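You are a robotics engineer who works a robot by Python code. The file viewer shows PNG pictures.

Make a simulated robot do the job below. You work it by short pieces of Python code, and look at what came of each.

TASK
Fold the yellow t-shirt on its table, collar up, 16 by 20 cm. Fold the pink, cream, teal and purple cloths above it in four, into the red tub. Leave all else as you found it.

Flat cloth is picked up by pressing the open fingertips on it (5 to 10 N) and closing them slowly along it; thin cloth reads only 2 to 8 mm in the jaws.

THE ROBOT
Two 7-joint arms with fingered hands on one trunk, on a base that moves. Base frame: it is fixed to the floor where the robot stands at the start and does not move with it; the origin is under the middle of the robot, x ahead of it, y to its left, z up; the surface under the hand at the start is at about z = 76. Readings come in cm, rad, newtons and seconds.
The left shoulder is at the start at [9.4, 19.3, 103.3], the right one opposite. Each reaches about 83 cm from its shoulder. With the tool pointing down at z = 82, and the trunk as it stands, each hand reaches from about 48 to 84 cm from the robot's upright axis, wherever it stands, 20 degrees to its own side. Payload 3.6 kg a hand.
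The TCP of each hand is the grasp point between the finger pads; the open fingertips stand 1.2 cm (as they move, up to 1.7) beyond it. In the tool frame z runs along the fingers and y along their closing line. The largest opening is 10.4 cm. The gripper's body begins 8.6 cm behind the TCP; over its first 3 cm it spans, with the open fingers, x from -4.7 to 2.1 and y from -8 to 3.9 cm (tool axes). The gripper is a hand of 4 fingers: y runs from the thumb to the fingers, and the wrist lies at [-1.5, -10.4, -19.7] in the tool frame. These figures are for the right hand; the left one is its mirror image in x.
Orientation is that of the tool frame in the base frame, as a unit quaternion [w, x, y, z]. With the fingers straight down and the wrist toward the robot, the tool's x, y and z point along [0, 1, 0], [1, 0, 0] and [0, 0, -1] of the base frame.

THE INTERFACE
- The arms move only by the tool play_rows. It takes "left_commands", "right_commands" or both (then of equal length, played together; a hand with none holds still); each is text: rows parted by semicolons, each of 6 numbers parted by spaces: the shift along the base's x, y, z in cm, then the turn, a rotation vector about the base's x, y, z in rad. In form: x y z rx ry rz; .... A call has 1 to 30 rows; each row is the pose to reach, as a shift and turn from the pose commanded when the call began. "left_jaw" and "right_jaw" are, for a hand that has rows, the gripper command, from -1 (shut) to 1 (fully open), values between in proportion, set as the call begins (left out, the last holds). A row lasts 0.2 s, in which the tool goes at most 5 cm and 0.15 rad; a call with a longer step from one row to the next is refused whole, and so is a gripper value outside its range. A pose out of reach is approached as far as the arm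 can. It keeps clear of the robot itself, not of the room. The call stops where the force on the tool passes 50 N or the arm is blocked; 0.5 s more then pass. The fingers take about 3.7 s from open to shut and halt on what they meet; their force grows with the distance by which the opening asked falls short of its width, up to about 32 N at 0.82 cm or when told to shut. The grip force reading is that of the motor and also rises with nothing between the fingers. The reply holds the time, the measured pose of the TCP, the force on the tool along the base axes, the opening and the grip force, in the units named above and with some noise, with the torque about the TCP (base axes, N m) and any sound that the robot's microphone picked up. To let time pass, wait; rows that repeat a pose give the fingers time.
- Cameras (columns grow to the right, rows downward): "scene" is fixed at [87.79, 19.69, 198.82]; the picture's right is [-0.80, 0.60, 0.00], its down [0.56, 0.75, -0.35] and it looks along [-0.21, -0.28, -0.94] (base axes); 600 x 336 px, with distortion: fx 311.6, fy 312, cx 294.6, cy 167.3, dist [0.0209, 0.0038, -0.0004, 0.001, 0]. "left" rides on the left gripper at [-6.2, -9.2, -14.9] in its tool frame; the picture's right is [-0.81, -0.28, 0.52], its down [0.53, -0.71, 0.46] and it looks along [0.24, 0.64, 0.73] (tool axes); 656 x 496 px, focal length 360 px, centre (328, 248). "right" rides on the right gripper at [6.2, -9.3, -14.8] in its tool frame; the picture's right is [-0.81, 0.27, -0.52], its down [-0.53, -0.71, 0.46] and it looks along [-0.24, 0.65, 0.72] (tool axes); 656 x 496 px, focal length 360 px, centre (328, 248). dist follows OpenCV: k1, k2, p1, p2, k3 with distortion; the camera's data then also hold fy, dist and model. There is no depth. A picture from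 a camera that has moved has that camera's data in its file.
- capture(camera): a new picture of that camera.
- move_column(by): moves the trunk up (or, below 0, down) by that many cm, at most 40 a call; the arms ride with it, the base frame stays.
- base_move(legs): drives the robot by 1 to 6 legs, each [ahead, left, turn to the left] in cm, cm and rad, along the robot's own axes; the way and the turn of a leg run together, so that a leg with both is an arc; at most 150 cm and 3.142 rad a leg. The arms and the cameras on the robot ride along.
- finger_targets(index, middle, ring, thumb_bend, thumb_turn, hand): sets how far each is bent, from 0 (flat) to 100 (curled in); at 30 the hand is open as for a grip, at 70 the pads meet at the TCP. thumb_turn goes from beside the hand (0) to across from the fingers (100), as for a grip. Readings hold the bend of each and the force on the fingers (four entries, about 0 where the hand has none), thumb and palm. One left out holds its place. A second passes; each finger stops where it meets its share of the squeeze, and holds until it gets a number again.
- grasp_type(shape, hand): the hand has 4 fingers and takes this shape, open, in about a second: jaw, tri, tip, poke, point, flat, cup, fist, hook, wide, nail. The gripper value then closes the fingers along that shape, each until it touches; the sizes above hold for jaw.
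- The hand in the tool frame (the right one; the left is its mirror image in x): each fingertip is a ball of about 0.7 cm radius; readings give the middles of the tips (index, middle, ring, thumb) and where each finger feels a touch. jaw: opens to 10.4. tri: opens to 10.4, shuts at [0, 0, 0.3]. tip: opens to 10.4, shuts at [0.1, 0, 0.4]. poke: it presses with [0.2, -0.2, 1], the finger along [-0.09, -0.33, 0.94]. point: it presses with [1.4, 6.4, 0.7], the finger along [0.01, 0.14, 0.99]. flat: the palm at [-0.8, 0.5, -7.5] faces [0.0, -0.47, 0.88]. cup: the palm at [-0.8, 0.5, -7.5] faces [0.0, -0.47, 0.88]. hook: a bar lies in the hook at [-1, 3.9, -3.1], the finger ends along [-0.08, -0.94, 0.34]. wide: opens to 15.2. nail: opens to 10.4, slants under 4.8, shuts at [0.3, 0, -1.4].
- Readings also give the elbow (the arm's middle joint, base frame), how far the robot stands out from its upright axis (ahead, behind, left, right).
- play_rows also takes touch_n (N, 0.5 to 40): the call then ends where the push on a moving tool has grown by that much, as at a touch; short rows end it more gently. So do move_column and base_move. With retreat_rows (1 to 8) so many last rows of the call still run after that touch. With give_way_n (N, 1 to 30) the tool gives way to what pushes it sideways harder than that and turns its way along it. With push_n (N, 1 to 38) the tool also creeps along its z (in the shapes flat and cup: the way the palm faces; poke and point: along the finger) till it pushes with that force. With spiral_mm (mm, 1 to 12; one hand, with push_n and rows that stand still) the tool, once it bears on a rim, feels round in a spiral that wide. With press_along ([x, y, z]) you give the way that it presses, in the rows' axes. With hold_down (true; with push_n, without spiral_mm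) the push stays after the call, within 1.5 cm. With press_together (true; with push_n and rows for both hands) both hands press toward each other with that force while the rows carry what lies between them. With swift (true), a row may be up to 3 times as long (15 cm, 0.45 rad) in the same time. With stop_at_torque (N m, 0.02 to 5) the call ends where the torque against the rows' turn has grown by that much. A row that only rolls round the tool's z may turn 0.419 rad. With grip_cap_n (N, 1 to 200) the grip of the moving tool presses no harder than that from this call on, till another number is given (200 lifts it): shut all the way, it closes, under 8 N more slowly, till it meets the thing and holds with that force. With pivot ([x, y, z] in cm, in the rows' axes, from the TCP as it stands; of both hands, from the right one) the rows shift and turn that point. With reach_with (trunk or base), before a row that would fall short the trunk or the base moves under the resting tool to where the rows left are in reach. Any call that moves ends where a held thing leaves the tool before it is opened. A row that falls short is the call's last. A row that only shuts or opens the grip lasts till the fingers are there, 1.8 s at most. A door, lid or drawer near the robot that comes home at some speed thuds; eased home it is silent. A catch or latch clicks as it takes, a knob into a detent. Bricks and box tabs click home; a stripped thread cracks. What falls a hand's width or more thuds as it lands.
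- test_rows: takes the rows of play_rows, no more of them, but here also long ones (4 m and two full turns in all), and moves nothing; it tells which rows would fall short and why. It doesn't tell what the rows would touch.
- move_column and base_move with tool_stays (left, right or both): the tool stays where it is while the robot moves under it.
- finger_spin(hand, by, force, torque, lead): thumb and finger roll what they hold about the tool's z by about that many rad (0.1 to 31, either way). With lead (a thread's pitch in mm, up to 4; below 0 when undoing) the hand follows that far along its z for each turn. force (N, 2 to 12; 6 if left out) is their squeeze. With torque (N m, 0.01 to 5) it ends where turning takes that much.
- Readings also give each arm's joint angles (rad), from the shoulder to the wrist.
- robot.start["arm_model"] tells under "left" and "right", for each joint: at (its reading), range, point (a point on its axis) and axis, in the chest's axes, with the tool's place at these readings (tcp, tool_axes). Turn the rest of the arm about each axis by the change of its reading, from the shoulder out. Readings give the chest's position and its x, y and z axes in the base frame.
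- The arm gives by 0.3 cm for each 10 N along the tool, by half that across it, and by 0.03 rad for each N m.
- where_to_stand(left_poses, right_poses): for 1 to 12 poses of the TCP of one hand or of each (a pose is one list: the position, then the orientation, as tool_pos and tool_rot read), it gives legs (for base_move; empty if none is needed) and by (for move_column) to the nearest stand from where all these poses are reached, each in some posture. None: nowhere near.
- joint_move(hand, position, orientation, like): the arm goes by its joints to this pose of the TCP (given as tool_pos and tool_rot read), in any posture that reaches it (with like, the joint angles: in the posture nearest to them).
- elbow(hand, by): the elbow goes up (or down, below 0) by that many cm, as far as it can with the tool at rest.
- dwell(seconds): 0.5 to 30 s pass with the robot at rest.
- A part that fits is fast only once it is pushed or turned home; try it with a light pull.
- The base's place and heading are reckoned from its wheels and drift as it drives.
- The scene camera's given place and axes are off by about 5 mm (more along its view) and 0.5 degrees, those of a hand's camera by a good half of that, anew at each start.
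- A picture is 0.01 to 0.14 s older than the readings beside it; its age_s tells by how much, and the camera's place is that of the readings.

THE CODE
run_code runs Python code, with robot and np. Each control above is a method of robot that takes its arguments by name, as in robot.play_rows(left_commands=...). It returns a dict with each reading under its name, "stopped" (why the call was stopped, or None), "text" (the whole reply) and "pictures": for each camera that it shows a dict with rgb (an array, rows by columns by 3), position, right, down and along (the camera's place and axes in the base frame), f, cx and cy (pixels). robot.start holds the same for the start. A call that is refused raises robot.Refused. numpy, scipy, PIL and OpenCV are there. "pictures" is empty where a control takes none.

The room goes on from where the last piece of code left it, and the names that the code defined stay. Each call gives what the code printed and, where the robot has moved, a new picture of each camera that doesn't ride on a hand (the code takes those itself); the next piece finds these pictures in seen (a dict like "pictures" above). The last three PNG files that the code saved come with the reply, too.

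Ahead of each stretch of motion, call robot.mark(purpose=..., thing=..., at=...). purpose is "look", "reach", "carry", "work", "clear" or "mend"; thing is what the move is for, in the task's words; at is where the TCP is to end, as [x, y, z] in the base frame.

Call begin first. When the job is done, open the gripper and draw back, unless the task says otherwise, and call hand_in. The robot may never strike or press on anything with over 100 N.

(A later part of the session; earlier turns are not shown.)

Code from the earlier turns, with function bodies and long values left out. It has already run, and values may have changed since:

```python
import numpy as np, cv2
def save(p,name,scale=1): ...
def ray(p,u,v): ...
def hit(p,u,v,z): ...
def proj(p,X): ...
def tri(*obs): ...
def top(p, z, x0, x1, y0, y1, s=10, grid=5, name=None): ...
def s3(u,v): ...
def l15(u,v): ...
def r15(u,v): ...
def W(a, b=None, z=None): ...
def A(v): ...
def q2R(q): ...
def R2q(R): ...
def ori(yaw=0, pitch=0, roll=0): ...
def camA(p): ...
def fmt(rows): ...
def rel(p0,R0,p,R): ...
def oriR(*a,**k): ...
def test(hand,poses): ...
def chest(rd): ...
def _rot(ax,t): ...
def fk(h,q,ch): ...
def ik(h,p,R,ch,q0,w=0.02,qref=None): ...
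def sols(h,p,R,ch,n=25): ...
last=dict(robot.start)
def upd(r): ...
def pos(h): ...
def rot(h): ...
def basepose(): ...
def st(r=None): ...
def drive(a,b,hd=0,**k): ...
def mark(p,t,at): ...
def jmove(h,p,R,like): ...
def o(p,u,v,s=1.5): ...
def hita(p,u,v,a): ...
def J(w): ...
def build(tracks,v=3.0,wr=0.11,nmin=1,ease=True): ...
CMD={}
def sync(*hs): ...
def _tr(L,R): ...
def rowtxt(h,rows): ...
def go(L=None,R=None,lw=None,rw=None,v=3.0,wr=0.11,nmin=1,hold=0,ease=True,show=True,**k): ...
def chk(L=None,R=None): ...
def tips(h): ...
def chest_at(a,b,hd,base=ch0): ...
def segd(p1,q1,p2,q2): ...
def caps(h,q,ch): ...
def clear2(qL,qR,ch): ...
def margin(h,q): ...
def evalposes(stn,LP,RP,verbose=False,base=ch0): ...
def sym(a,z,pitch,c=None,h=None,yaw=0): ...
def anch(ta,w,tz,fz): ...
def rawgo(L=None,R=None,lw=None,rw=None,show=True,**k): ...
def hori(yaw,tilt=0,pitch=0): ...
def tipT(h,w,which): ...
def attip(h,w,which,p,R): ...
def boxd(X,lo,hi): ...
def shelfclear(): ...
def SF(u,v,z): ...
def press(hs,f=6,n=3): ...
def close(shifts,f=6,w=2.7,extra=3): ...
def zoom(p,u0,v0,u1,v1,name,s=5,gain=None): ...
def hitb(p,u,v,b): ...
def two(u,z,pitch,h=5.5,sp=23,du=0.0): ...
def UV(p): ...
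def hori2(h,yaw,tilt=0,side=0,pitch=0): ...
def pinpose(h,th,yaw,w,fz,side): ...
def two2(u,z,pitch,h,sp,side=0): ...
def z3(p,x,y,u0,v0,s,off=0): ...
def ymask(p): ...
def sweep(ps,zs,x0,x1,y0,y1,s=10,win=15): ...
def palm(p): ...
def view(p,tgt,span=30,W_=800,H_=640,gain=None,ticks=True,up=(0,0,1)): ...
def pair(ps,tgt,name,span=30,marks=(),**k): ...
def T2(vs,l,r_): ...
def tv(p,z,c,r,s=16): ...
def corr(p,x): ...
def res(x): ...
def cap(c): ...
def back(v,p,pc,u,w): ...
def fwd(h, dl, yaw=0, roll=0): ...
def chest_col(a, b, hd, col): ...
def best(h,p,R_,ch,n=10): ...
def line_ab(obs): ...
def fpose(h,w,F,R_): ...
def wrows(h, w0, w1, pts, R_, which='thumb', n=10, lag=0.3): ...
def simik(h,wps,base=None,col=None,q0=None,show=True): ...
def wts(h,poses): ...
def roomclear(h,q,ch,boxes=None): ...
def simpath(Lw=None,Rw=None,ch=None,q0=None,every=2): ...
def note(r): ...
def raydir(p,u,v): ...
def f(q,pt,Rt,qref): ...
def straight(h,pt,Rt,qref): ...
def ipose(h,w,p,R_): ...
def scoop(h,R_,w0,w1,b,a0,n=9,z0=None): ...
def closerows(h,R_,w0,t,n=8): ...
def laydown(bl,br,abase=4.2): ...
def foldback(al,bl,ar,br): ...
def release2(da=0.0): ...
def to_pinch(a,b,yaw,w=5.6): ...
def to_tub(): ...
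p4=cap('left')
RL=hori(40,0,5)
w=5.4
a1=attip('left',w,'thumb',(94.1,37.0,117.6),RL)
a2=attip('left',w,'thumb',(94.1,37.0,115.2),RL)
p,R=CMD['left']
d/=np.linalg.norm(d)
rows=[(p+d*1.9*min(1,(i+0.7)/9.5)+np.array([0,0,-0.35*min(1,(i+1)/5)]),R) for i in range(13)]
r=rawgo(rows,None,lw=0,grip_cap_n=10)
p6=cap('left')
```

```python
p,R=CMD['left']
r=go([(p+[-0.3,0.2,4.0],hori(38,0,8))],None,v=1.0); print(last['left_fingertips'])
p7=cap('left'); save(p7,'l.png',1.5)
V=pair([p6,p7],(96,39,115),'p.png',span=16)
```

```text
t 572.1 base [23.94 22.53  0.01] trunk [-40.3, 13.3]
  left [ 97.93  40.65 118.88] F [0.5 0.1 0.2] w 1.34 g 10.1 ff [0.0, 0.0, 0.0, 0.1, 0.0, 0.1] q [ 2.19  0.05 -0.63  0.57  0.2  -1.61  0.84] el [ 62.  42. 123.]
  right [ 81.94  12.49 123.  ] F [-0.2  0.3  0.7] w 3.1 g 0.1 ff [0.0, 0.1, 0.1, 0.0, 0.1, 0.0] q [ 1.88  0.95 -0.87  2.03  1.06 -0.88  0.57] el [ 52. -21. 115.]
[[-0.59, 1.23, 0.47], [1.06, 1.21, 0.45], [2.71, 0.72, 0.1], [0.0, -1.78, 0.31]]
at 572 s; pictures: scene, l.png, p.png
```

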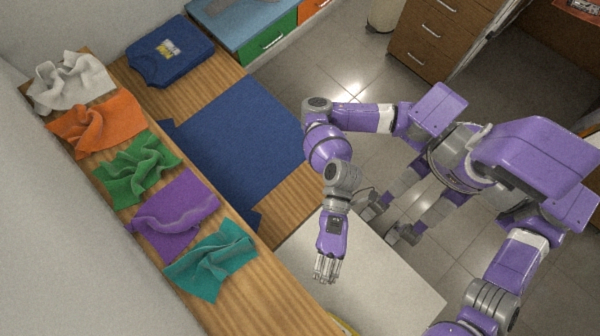

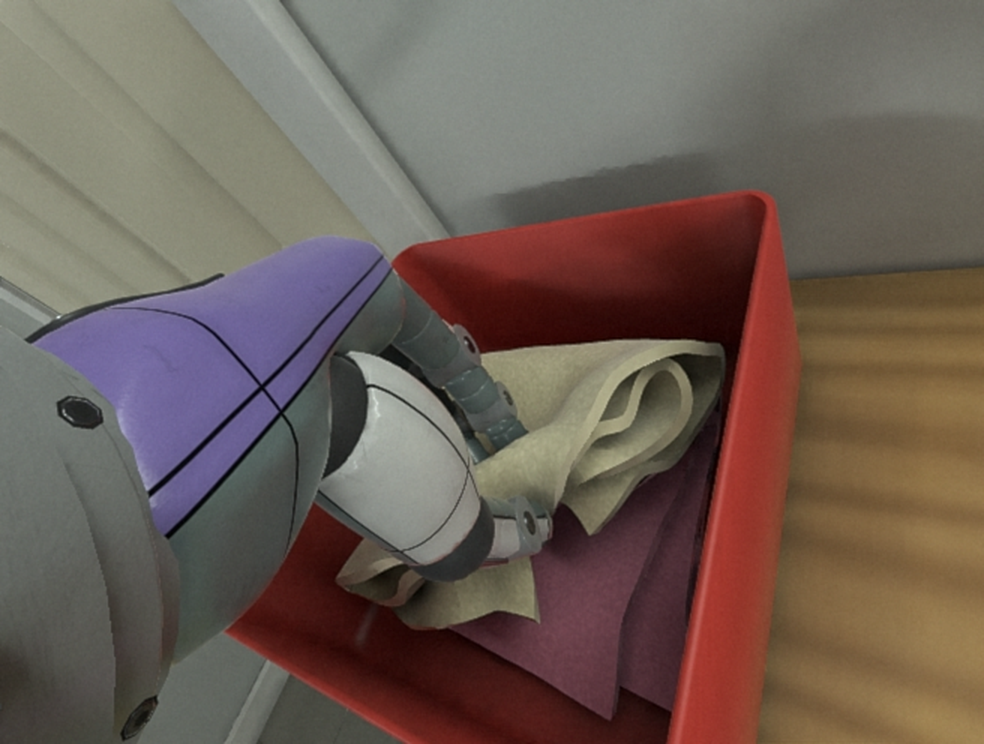

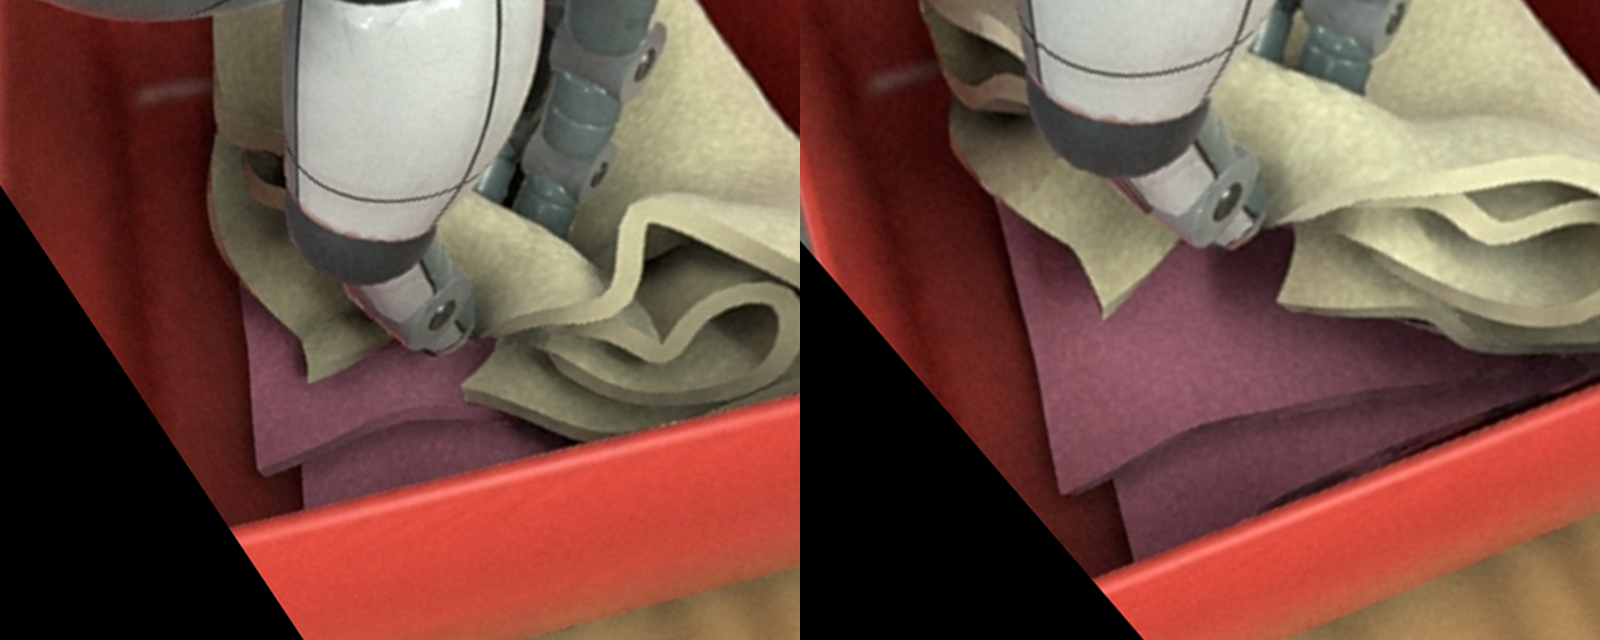

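```python
mark('mend','cream cloth',(97,41,138))
Lw=[((98.3,41.2,126),hori(25,0,20)),((98.5,41.5,133),hori(12,0,34)),((97,41,139),hori(0,0,45))]
r=chk(Lw,None); simpath(Lw,None,every=3)
if 'every row' in r['text']:
    r=go(Lw,None,v=2.2); note(r); print(last['left_fingertips'])
    p8=cap('left'); save(p8,'l.png',1.5); pr=cap('right'); save(pr,'r.png',1.5)
```

```text
every row is in reach
left [ 98.  41. 120.] [ 2.17  0.08 -0.63  0.67  0.21 -1.63  0.83] 0.0 0.0 (-2.0, 'tub', 3)
left [ 98.  41. 127.] [ 2.14  0.19 -0.59  0.93  0.27 -1.54  0.68] 0.0 0.0 (4.8, 'tub', 3)
left [ 98.  41. 134.] [ 2.14  0.27 -0.56  1.08  0.34 -1.36  0.5 ] 0.0 0.0 (11.6, 'tub', 3)
left [ 97.  41. 139.] [ 2.15  0.33 -0.54  1.19  0.42 -1.25  0.35] 0.0 0.0 (16.7, 'tub', 3)
t 575.2 base [23.94 22.53  0.01] trunk [-40.3, 13.3]
  left [ 97.01  40.95 138.88] F [ 0.1  0.2 -0.1] w 0.96 g 10.1 ff [0.0, 0.0, 0.1, 0.0, 0.0, 0.0] q [ 2.15  0.32 -0.54  1.18  0.43 -1.25  0.35] el [ 61.  50. 122.]
  right [ 81.94  12.49 122.99] F [-0.3  0.4  0.7] w 3.1 g 0.1 ff [0.0, 0.0, 0.0, 0.1, 0.1, 0.1] q [ 1.89  0.95 -0.87  2.03  1.07 -0.88  0.57] el [ 52. -21. 115.]
NOTE: ["left joints allow a turn about the tool's z of: [1.047, -1.222]"]
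[[-0.55, 1.15, 0.57], [1.21, 1.12, 0.39], [2.79, 0.52, -0.02], [-0.37, -1.66, 0.24]]
at 576 s; pictures: scene, l.png, r.png
```

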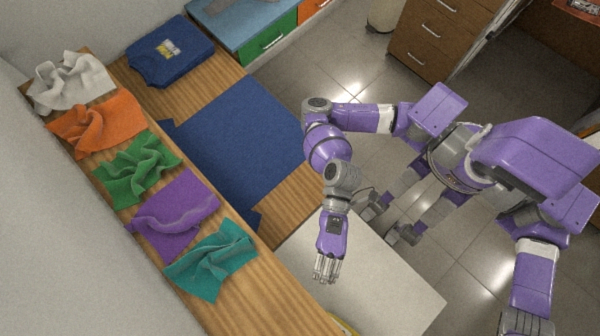

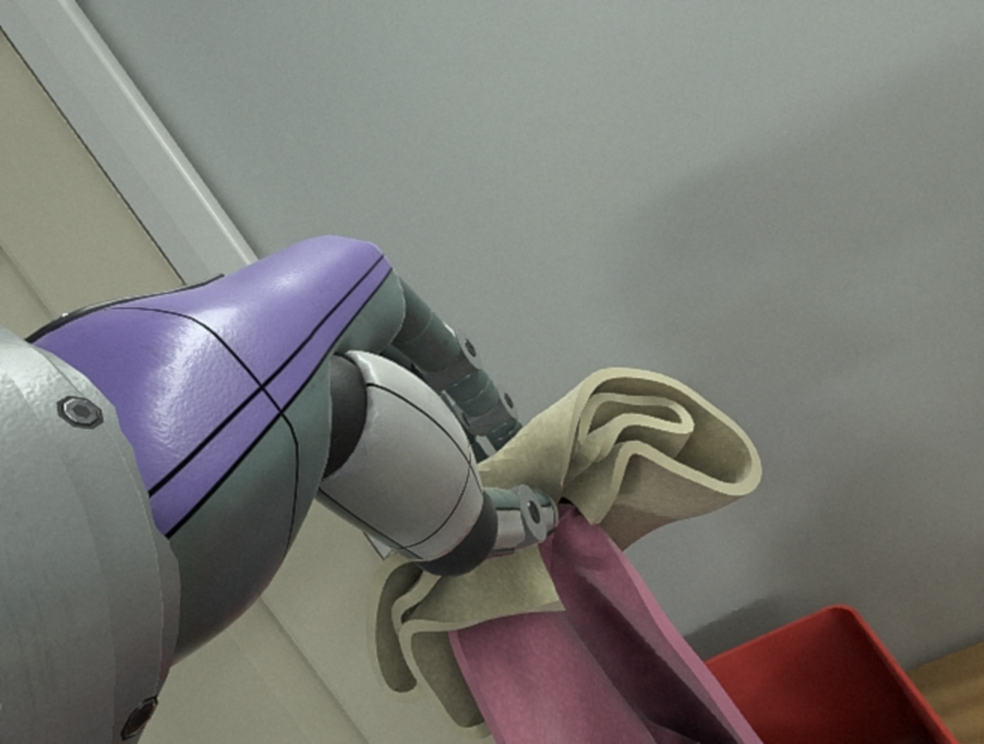

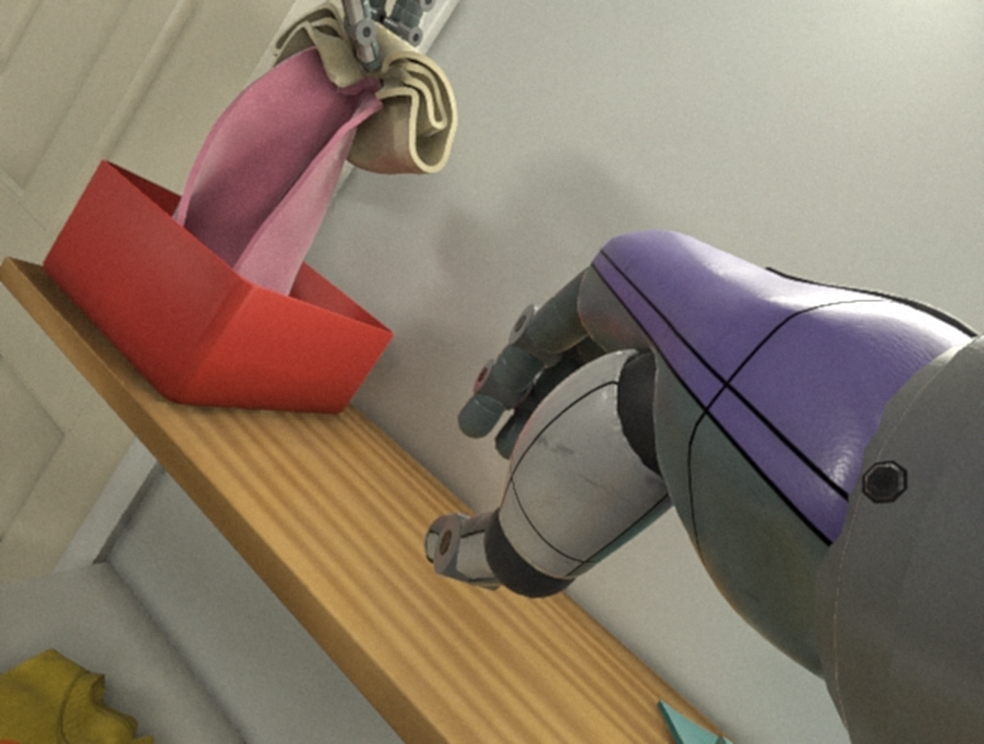

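```python
Lw=[((95,41,147),hori(0,0,58)),((88,38,153),hori(-4,0,64)),((80,31,150),hori(-10,0,60)),((77,23,136),hori(-15,0,48))]
Rw=[((79,8,120),fwd('right',45,42,12)),((77,5,116),fwd('right',38,54,28)),((76,3,112),fwd('right',28,66,48)),((76,3,108),fwd('right',15,78,70))]
r=chk(Lw,Rw); simpath(Lw,Rw,every=2)
zoom(pr,150,0,330,200,'z.png',s=5)
```

```text
every row is in reach
left [ 97.  41. 141.] [ 2.17  0.32 -0.54  1.18  0.42 -1.23  0.35] 0.0 0.0 (18.2, 'tub', 3)
left [ 95.  41. 147.] [ 2.21  0.33 -0.52  1.23  0.36 -1.14  0.37] 0.0 0.0 (21.9, 'tub', 1)
left [ 90.  39. 152.] [ 2.29  0.33 -0.52  1.32  0.37 -1.22  0.36] 0.0 0.0 (24.5, 'tub', 1)
left [ 84.  35. 152.] [ 2.3   0.32 -0.53  1.54  0.39 -1.41  0.39] 0.0 0.0 (24.8, 'tub', 1)
left [ 80.  30. 150.] [ 2.31  0.28 -0.57  1.7   0.41 -1.6   0.45] 0.0 0.0 (24.5, 'tub', 1)
left [ 78.  27. 145.] [ 2.26  0.23 -0.62  1.81  0.42 -1.74  0.52] 0.0 0.0 (23.5, 'tub', 1)
left [ 77.  24. 138.] [ 2.16  0.2  -0.68  1.94  0.41 -1.83  0.6 ] 0.0 0.0 (21.6, 'tub', 3)
left [ 77.  23. 136.] [ 2.13  0.2  -0.7   1.97  0.4  -1.84  0.62] 0.0 0.0 (20.6, 'tub', 3)
right [ 81.  12. 122.] [ 1.85  1.   -0.85  2.06  1.08 -0.85  0.59] 0.0 0.0 (11.5, 'shelf', 3)
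right [ 79.   8. 120.] [ 1.71  1.19 -0.81  2.14  1.16 -0.67  0.64] 0.0 0.0 (10.8, 'shelf', 3)
right [ 77.   6. 117.] [ 1.55  1.38 -0.82  2.18  1.25 -0.37  0.69] 0.0 0.0 (10.0, 'shelf', 3)
right [ 76.   4. 114.] [ 1.43  1.48 -0.89  2.16  1.57 -0.13  0.52] 0.0 0.0 (9.5, 'shelf', 3)
right [ 76.   3. 112.] [ 0.73  1.4  -0.24  2.12  2.17 -0.15  0.  ] 0.0 0.0 (9.4, 'shelf', 3)
right [ 76.   3. 110.] [ 0.64  1.29 -0.17  2.07  2.26 -0.24 -0.  ] 0.0 0.0 (9.4, 'shelf', 3)
right [ 76.   3. 108.] [ 0.61  1.21 -0.15  2.02  2.33 -0.3   0.02] 0.0 0.0 (9.5, 'shelf', 3)
right [ 76.   3. 108.] [ 0.61  1.2  -0.15  2.01  2.35 -0.32  0.03] 0.0 0.0 (9.5, 'shelf', 3)
at 577 s; pictures: scene, z.png
```

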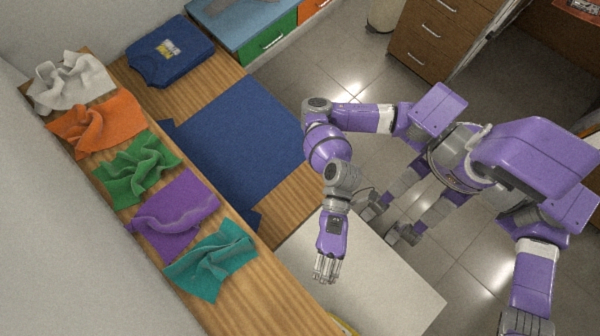

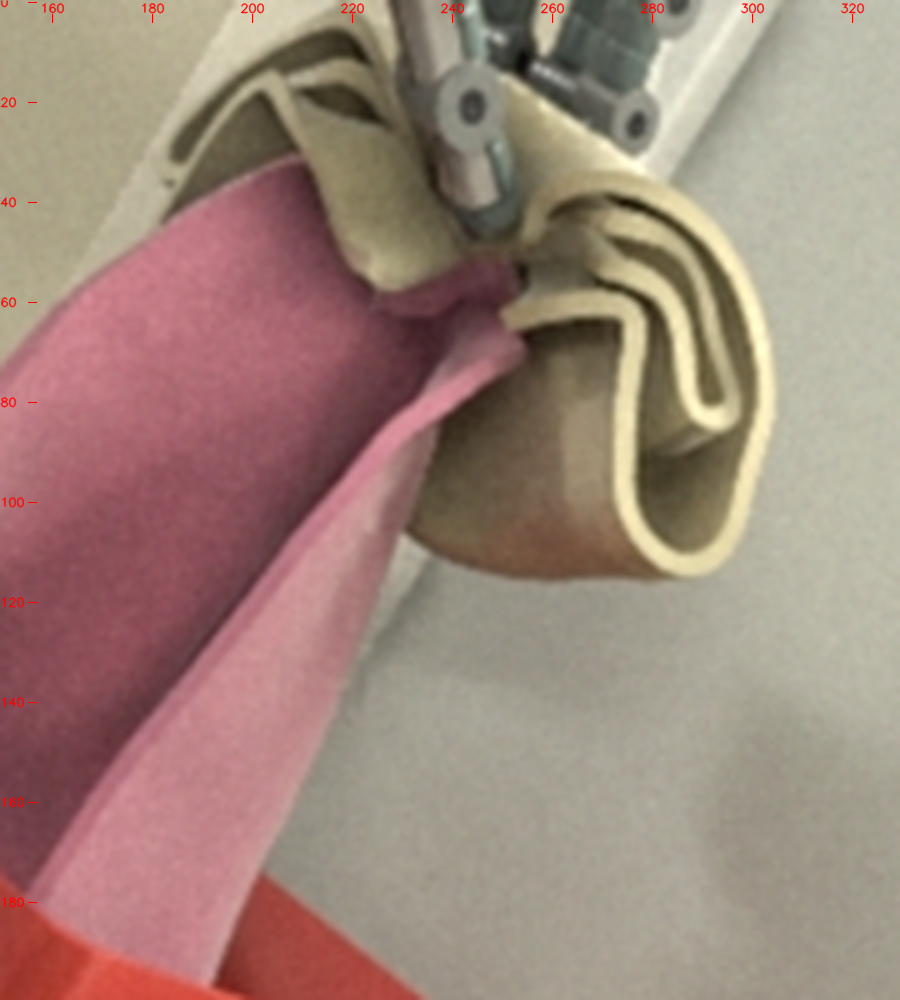

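```python
Lw=[((96,41,146),hori(0,0,56)),((95,39,152),hori(-3,0,64)),((94,32,152),hori(-10,0,64)),((93,24,149),hori(-15,0,60))]
Rw=[((82.5,10,123.5),fwd('right',44,42,10)),((84,7.5,124),fwd('right',38,52,24)),((86,5,125),fwd('right',30,62,40)),((88,4,125),fwd('right',22,72,55))]
r=chk(Lw,Rw); simpath(Lw,Rw,every=2)
```

```text
every row is in reach
left [ 97.  41. 140.] [ 2.17  0.32 -0.54  1.19  0.42 -1.23  0.35] 0.0 0.0 (18.1, 'tub', 3)
left [ 96.  41. 147.] [ 2.23  0.31 -0.53  1.17  0.37 -1.12  0.35] 0.0 0.0 (21.8, 'tub', 1)
left [ 95.  38. 152.] [ 2.31  0.26 -0.55  1.12  0.35 -1.02  0.31] 0.0 0.0 (23.4, 'tub', 1)
left [ 94.  31. 152.] [ 2.34  0.17 -0.6   1.11  0.34 -1.05  0.29] 0.0 0.0 (23.7, 'tub', 1)
left [ 93.  25. 150.] [ 2.34  0.09 -0.65  1.11  0.32 -1.11  0.32] 0.0 0.0 (23.6, 'tub', 1)
left [ 93.  24. 149.] [ 2.33  0.07 -0.66  1.12  0.31 -1.13  0.32] 0.0 0.0 (23.5, 'tub', 1)
right [ 82.  12. 123.] [ 1.87  0.97 -0.85  2.02  1.09 -0.85  0.57] 0.0 0.0 (11.8, 'shelf', 3)
right [ 83.  10. 124.] [ 1.8   1.03 -0.81  1.97  1.22 -0.72  0.53] 0.0 0.0 (11.7, 'shelf', 3)
right [ 84.   7. 124.] [ 1.72  1.06 -0.75  1.85  1.44 -0.59  0.47] 0.0 0.0 (11.3, 'shelf', 3)
right [ 86.   5. 125.] [ 1.67  1.03 -0.69  1.72  1.66 -0.57  0.42] 0.0 0.0 (11.3, 'shelf', 3)
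right [ 88.   4. 125.] [ 1.64  0.97 -0.64  1.59  1.83 -0.61  0.38] 0.0 0.0 (10.8, 'shelf', 3)
right [ 88.   4. 125.] [ 1.64  0.95 -0.63  1.56  1.85 -0.62  0.38] 0.0 0.0 (10.7, 'shelf', 3)
at 577 s; pictures: scene
```

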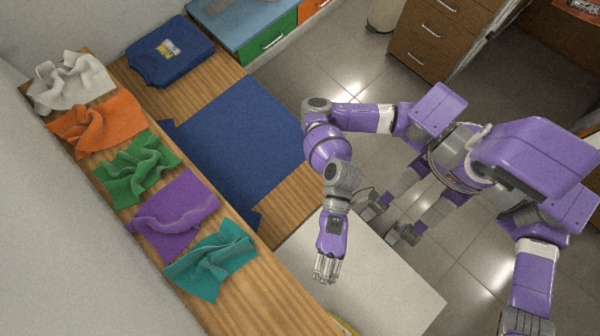

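```python
mark('mend','pink cloth',(93,24,149))
r=go(Lw,Rw,v=2.6,rw=4.0); note(r); print(last['left_fingertips'])
pl=cap('left'); save(pl,'l.png',1.5); pr=cap('right'); save(pr,'r.png',1.5); ps=cap('scene'); zoom(ps,150,180,420,336,'z.png',s=4)
```

```text
t 580.0 base [23.94 22.53  0.01] trunk [-40.3, 13.3]
  left [ 93.01  24.01 148.84] F [0.  0.1 0.9] w 0.79 g 9.9 ff [0.0, 0.1, 0.1, 0.1, 0.0, 0.0] q [ 2.33  0.06 -0.66  1.12  0.31 -1.13  0.32] el [ 61.  42. 127.]
  right [ 88.07   4.02 125.03] F [0.5 0.5 1.8] w 3.98 g 0.1 ff [0.1, 0.0, 0.0, 0.1, 0.0, 0.0] q [ 1.66  0.96 -0.66  1.56  1.88 -0.61  0.37] el [ 50. -21. 111.]
NOTE: ["left joints allow a turn about the tool's z of: [0.873, -1.222]", "right joints allow a turn about the tool's z of: [2.269, -1.396]"]
[[-0.6, 0.97, 0.43], [1.12, 0.95, 0.44], [2.73, 0.43, 0.08], [-0.47, -1.51, 0.3]]
at 580 s; pictures: scene, l.png, r.png, z.png
```

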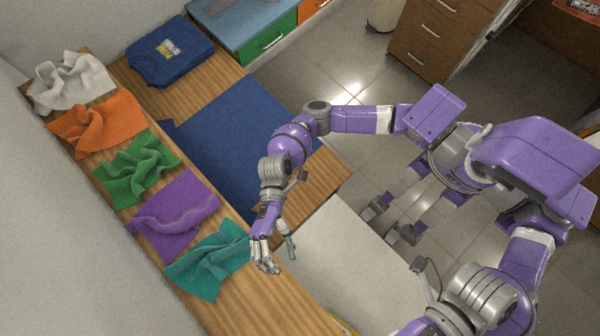

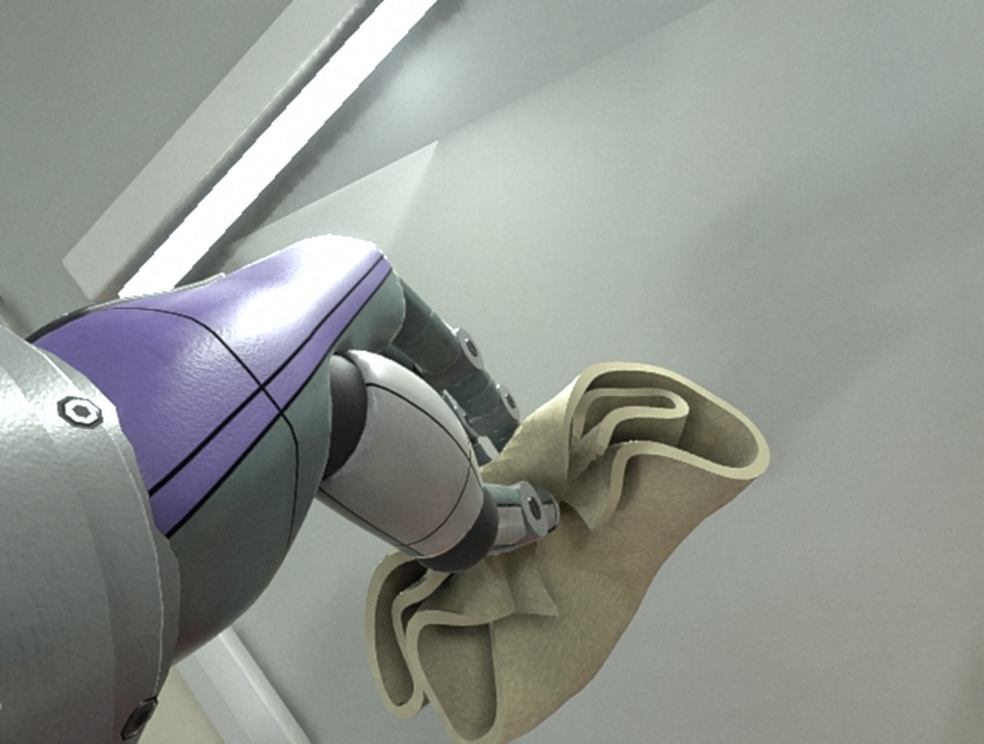

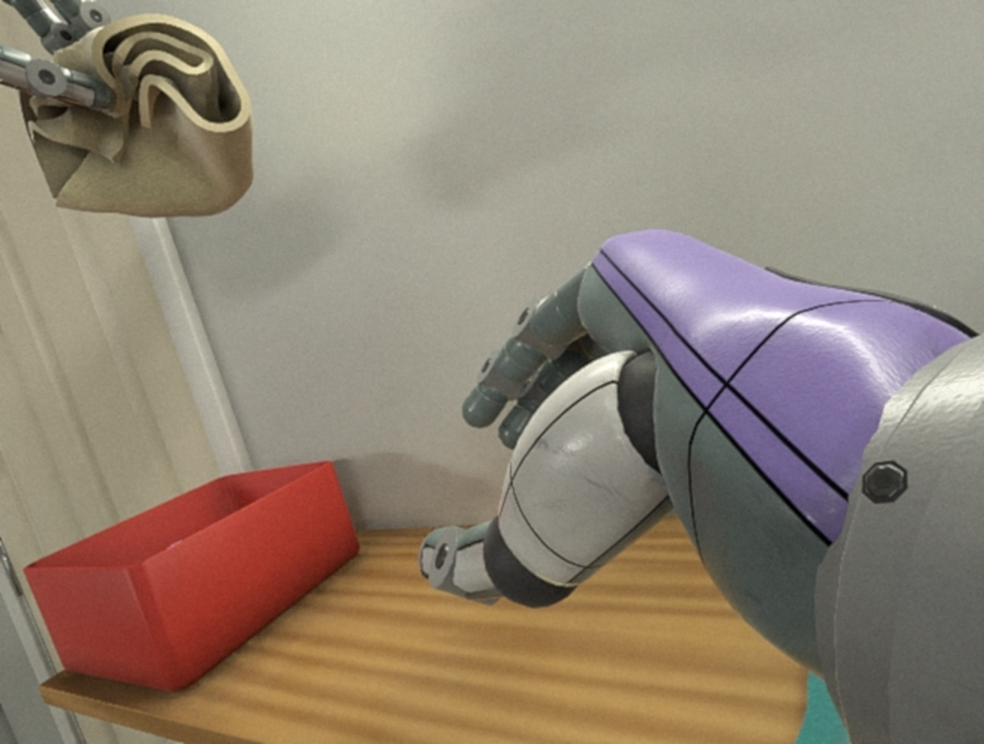

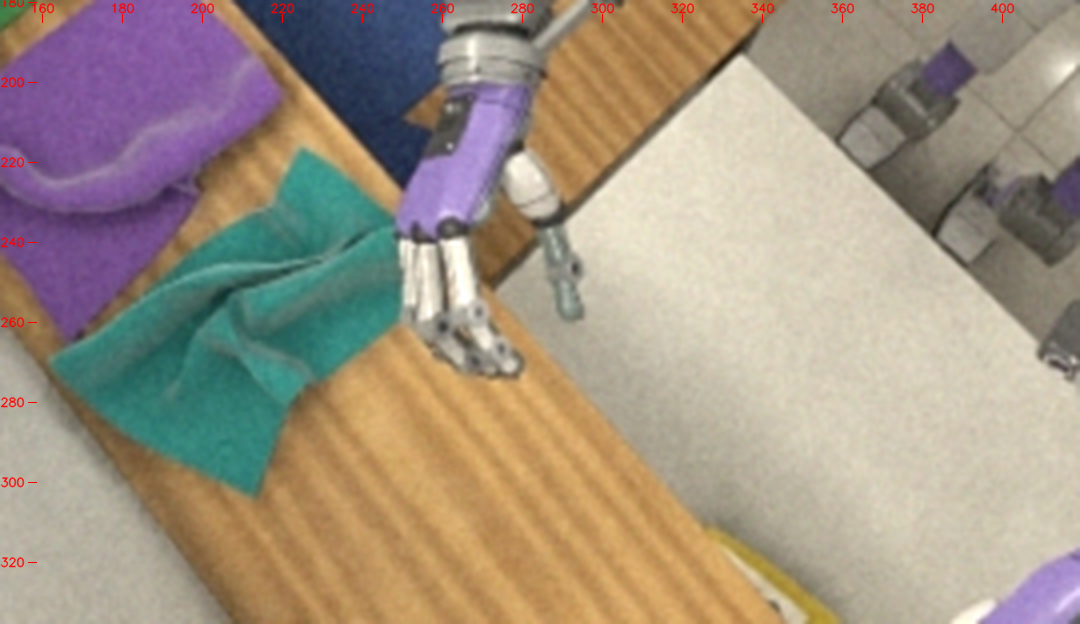

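```python
mark('mend','cream cloth',(93,17,114.3))
Lw=[((99,20,135),hori(-8,0,48)),((101,18,122.5),hori(-2,0,38)),((97.5,17.5,117.5),hori(0,0,30)),((93.3,17.5,114.6),hori(0,0,20))]
r=chk(Lw,None); simpath(Lw,None,every=3)
if 'every row' in r['text']:
    r=go(Lw,None,v=2.6); note(r); print(last['left_fingertips'])
    pl=cap('left'); save(pl,'l.png',1.5); pr=cap('right'); save(pr,'r.png',1.5); ps=cap('scene'); zoom(ps,150,180,420,336,'z.png',s=4)
```

```text
every row is in reach
left [ 94.  24. 148.] [ 2.31  0.05 -0.66  1.11  0.3  -1.13  0.34] 0.0 0.0 (23.0, 'tub', 1)
left [ 98.  21. 139.] [ 2.21 -0.02 -0.7   1.02  0.21 -1.11  0.47] 0.0 0.0 (18.8, 'tub', 1)
left [100.  19. 129.] [ 2.08 -0.08 -0.74  0.97  0.13 -1.13  0.62] 0.0 0.0 (13.4, 'tub', 3)
left [ 99.  18. 119.] [ 1.94 -0.1  -0.76  1.02  0.1  -1.25  0.72] 0.0 0.0 (6.5, 'shelf', 3)
left [ 93.  18. 115.] [ 1.86 -0.08 -0.74  1.22  0.2  -1.55  0.72] 0.0 0.0 (2.0, 'shelf', 3)
t 584.6 base [23.94 22.53  0.01] trunk [-40.3, 13.3]
  left [ 93.32  17.5  114.48] F [0.5 0.3 1.5] w 0.53 g 10.0 ff [0.0, 0.0, 0.0, 0.1, 0.0, 0.1] q [ 1.99  0.03 -1.    1.22  0.44 -1.49  0.89] el [ 62.  40. 116.]
  right [ 88.05   4.02 125.02] F [-0.   0.7  1.5] w 3.98 g 0.0 ff [0.0, 0.1, 0.1, 0.1, 0.1, 0.1] q [ 1.65  0.96 -0.66  1.56  1.88 -0.61  0.37] el [ 50. -21. 111.]
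NOTE: ["left joints allow a turn about the tool's z of: [1.396, -0.873]"]
[[-0.62, 0.66, 0.36], [1.06, 0.68, 0.4], [2.85, 0.33, -0.06], [-0.16, -1.62, 0.33]]
at 585 s; pictures: scene, l.png, r.png, z.png
```

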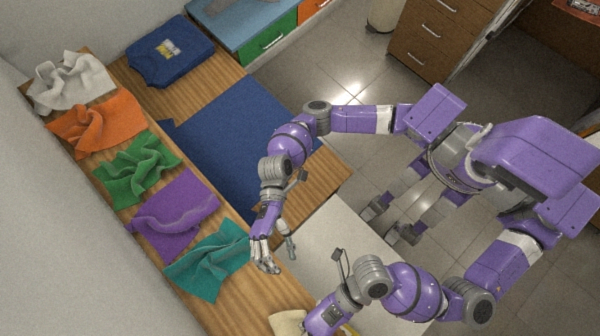

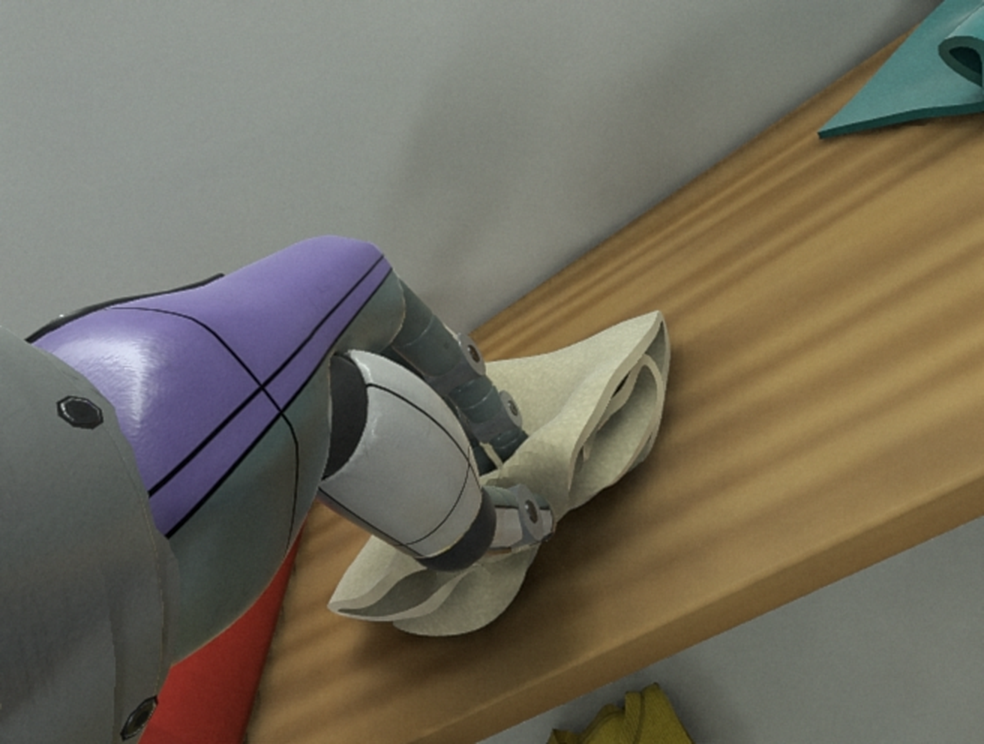

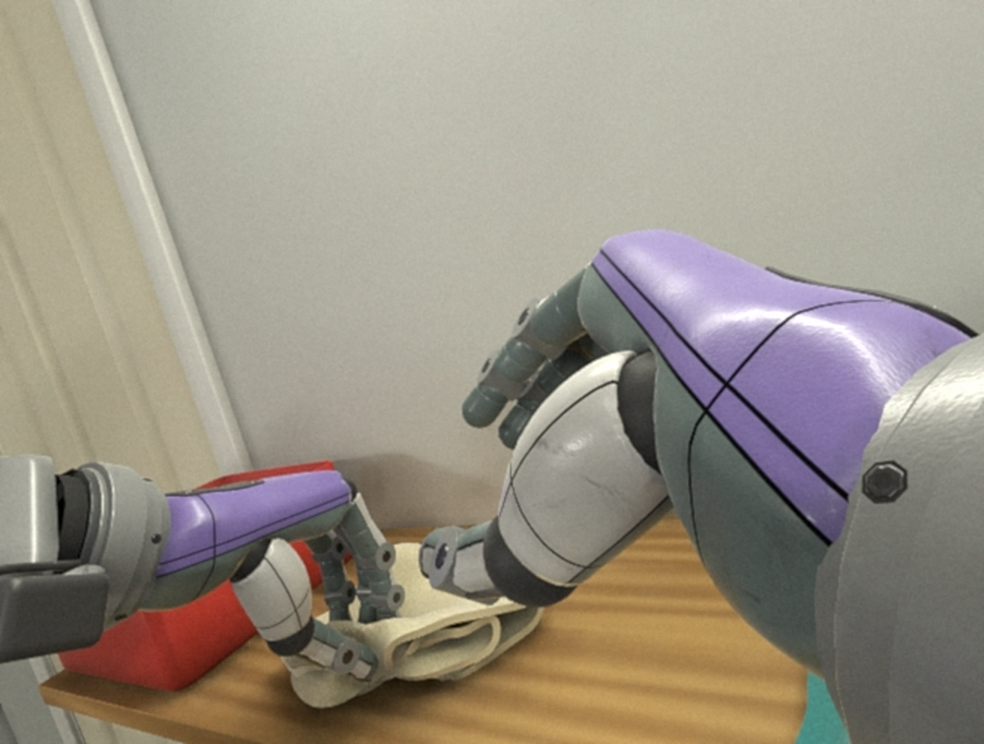

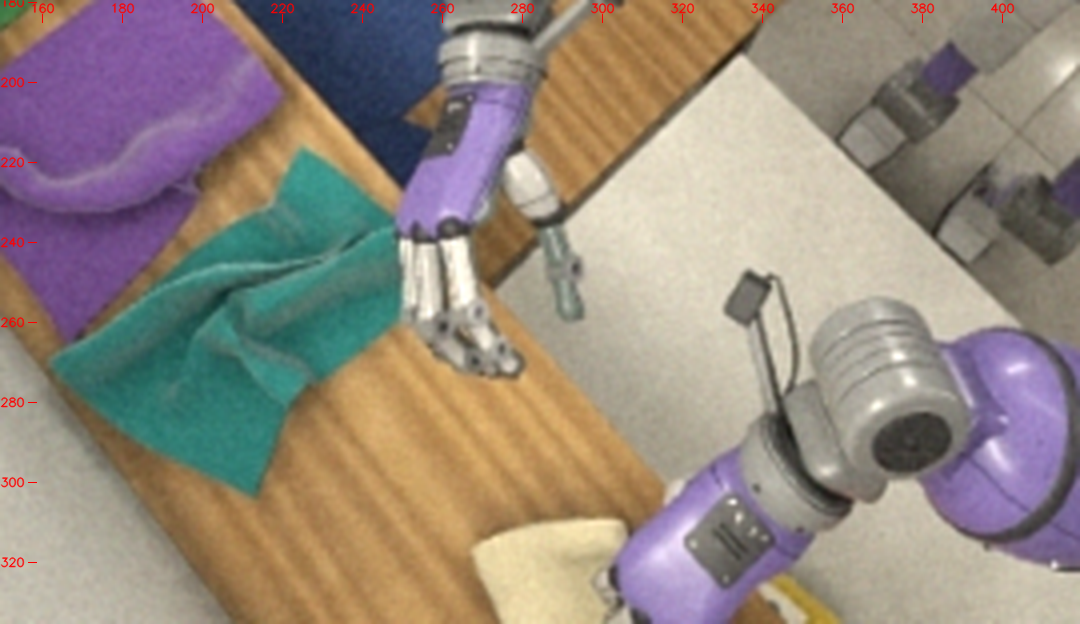

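```python
mark('clear','cream cloth',(92.5,17.5,119))
p,R=CMD['left']
r=go([p+[-1.0,0,0.4],p+[-1.3,0,1.2]],None,lw=4.0,v=0.3,nmin=8,ease=False,show=False)
r=go([p+[-1.5,0.5,6]],None,v=2.0)
pl=cap('left'); save(pl,'l.png',1.5); pr=cap('right'); save(pr,'r.png',1.5); ps=cap('scene'); zoom(ps,200,230,380,336,'z.png',s=5)
```

```text
t 588.0 base [23.94 22.53  0.01] trunk [-40.3, 13.3]
  left [ 91.85  17.97 120.49] F [0.  0.4 0.5] w 3.94 g 0.1 ff [0.0, 0.1, 0.0, 0.0, 0.0, 0.0] q [ 2.1   0.02 -0.95  1.19  0.51 -1.57  0.84] el [ 62.  40. 120.]
  right [ 88.05   4.01 125.02] F [0.1 0.8 1.8] w 3.98 g 0.0 ff [0.0, 0.0, 0.0, 0.0, 0.1, 0.0] q [ 1.65  0.96 -0.66  1.56  1.88 -0.61  0.37] el [ 50. -21. 111.]
at 588 s; pictures: scene, l.png, r.png, z.png
```

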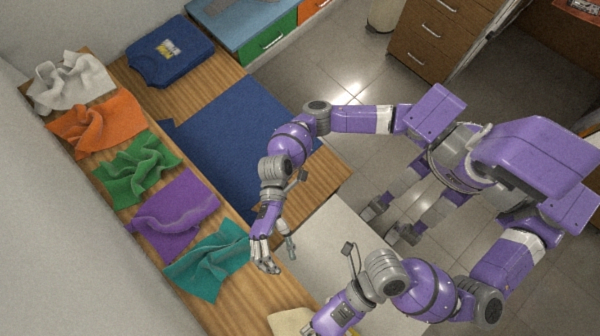

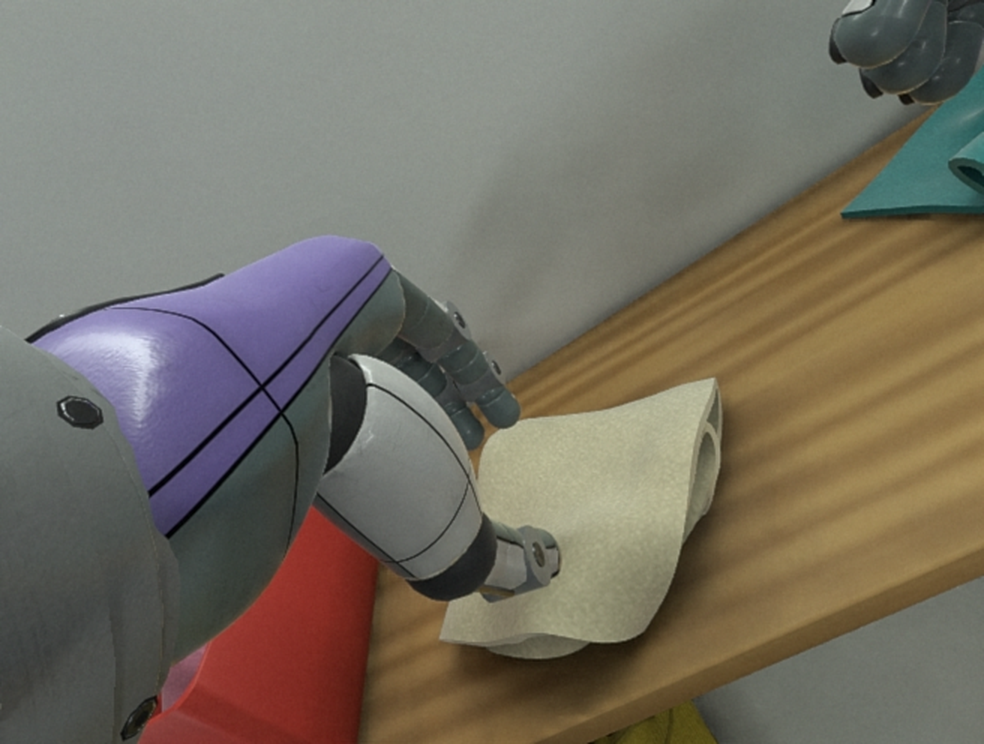

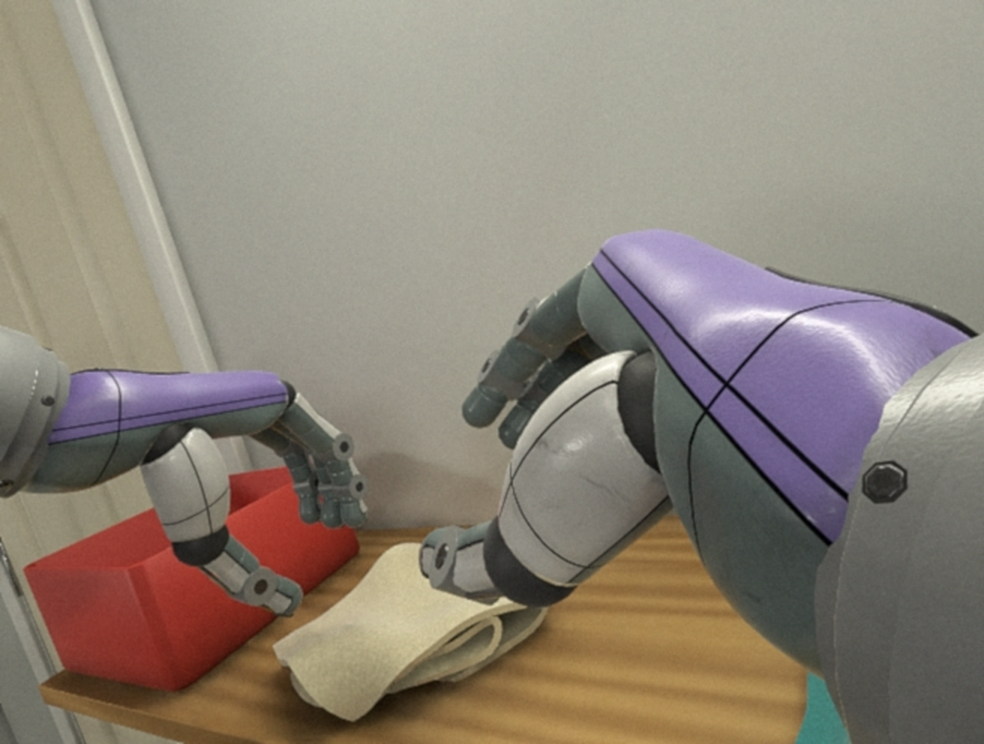

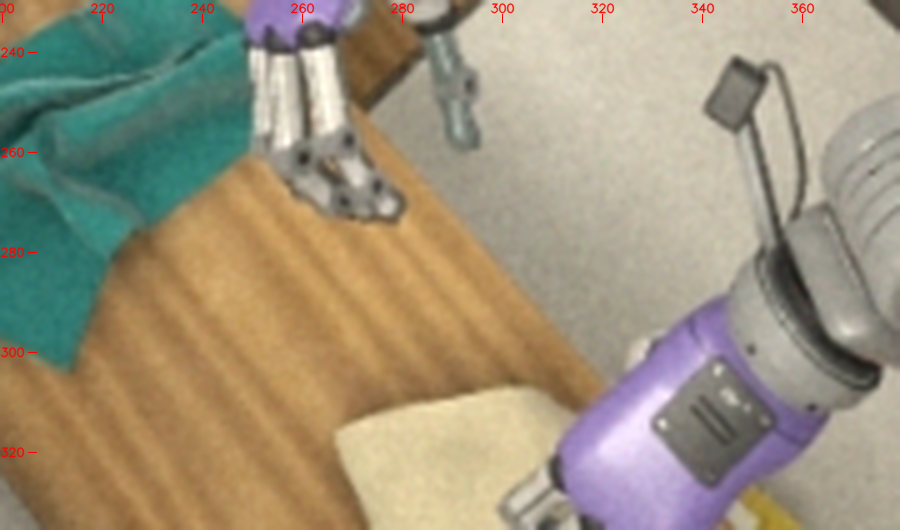

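```python
mark('reach','pink cloth',(95,43,127))
Lw=[((92,24,126),hori(0,0,19)),((93.5,35,129),hori(0,0,15)),((95,43.5,128),hori(-5,0,10))]
r=chk(Lw,None)
if 'every row' in r['text']:
    r=go(Lw,None,v=3.0); note(r)
    pl=cap('left'); save(pl,'l.png',1.5); V=pair([pl],(99,42,114),'p.png',span=26,W_=900,H_=800)
```

```text
every row is in reach
t 591.0 base [23.94 22.52  0.01] trunk [-40.3, 13.3]
  left [ 95.    43.49 127.92] F [-0.1  0.5  0.4] w 3.94 g 0.1 ff [0.0, 0.0, 0.0, 0.0, 0.1, 0.0] q [ 2.32  0.3  -0.74  0.72  0.82 -1.53  0.12] el [ 60.  50. 127.]
  right [ 88.03   3.97 124.98] F [-0.   0.7  1.7] w 3.98 g 0.1 ff [0.0, 0.0, 0.0, 0.1, 0.0, 0.1] q [ 1.65  0.96 -0.66  1.56  1.88 -0.61  0.37] el [ 50. -21. 111.]
NOTE: ["left joints allow a turn about the tool's z of: [0.349, -0.873]"]
at 591 s; pictures: scene, l.png, p.png
```

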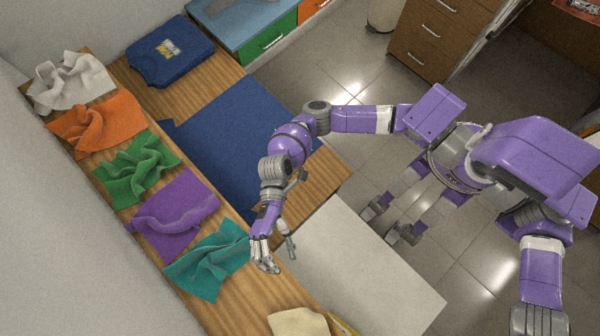

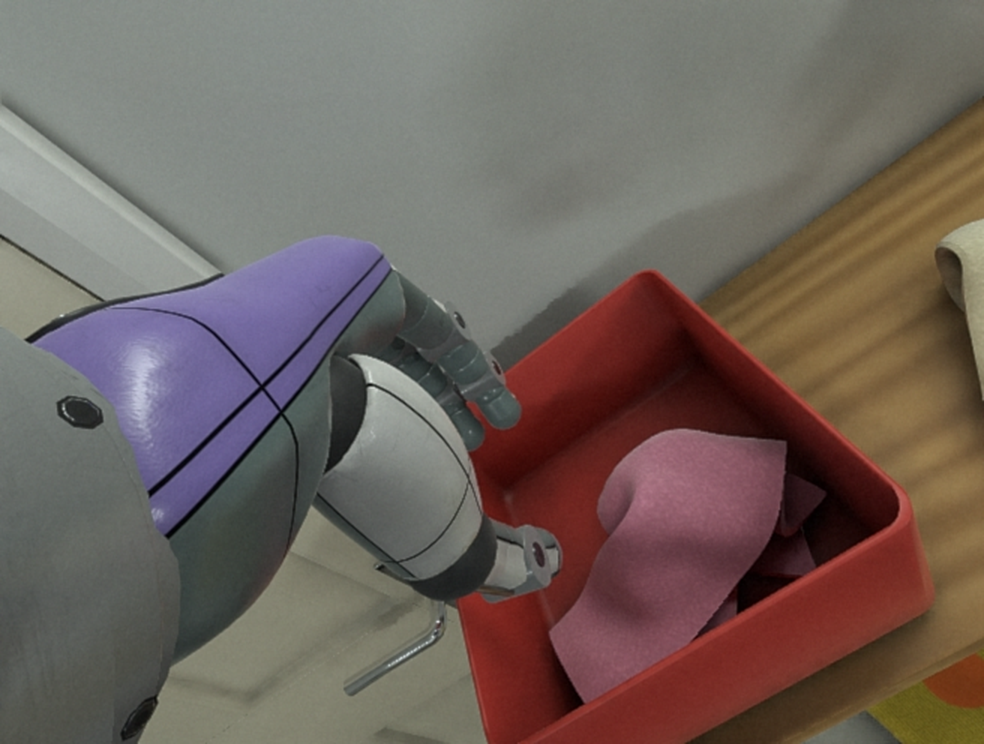

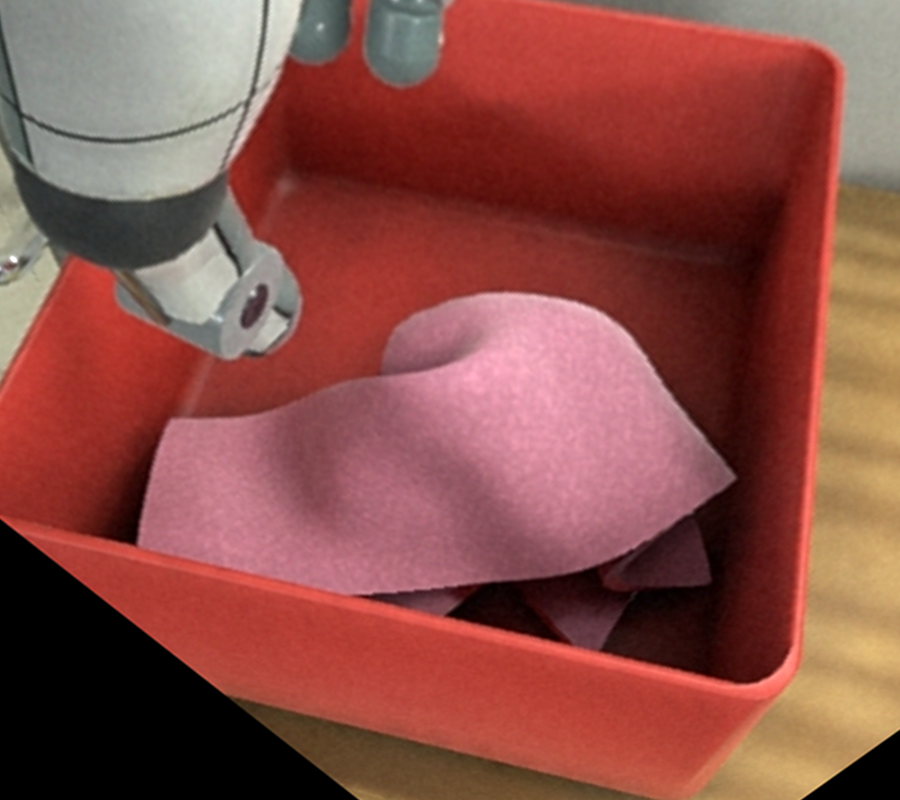

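```python
for z in (113,115,117): print(z,hit(pl,787/1.5,441/1.5,z).round(1),hit(pl,550/1.5,630/1.5,z).round(1),hit(pl,826/1.5,490/1.5,z).round(1))
Lw=[((96,41,123),hori(25,0,8))]
r=chk(Lw,None)
if 'every row' in r['text']:
    r=go(Lw,None,v=2.0); note(r)
    p2=cap('left'); save(p2,'l.png',1.5); V=pair([pl,p2],(96,40,115),'p.png',span=22)
```

```text
113 [ 98.8  33.5 113. ] [ 97.1  49.9 113. ] [ 95.6  33.9 113. ]
115 [ 97.7  33.8 115. ] [ 96.1  49.1 115. ] [ 94.7  34.2 115. ]
117 [ 96.6  34.2 117. ] [ 95.1  48.3 117. ] [ 93.8  34.5 117. ]
every row is in reach
t 592.8 base [23.94 22.53  0.01] trunk [-40.3, 13.3]
  left [ 96.02  41.02 122.88] F [ 0.1 -0.1  0.4] w 3.94 g 0.0 ff [0.1, 0.0, 0.0, 0.0, 0.1, 0.0] q [ 2.25  0.21 -0.85  0.78  0.56 -1.64  0.72] el [ 61.  46. 125.]
  right [ 88.03   4.02 124.99] F [0.1 0.5 1.8] w 3.98 g 0.0 ff [0.0, 0.0, 0.0, 0.0, 0.0, 0.1] q [ 1.65  0.96 -0.66  1.56  1.88 -0.61  0.37] el [ 50. -21. 111.]
NOTE: ["left joints allow a turn about the tool's z of: [1.047, -0.349]"]
at 593 s; pictures: scene, l.png, p.png
```

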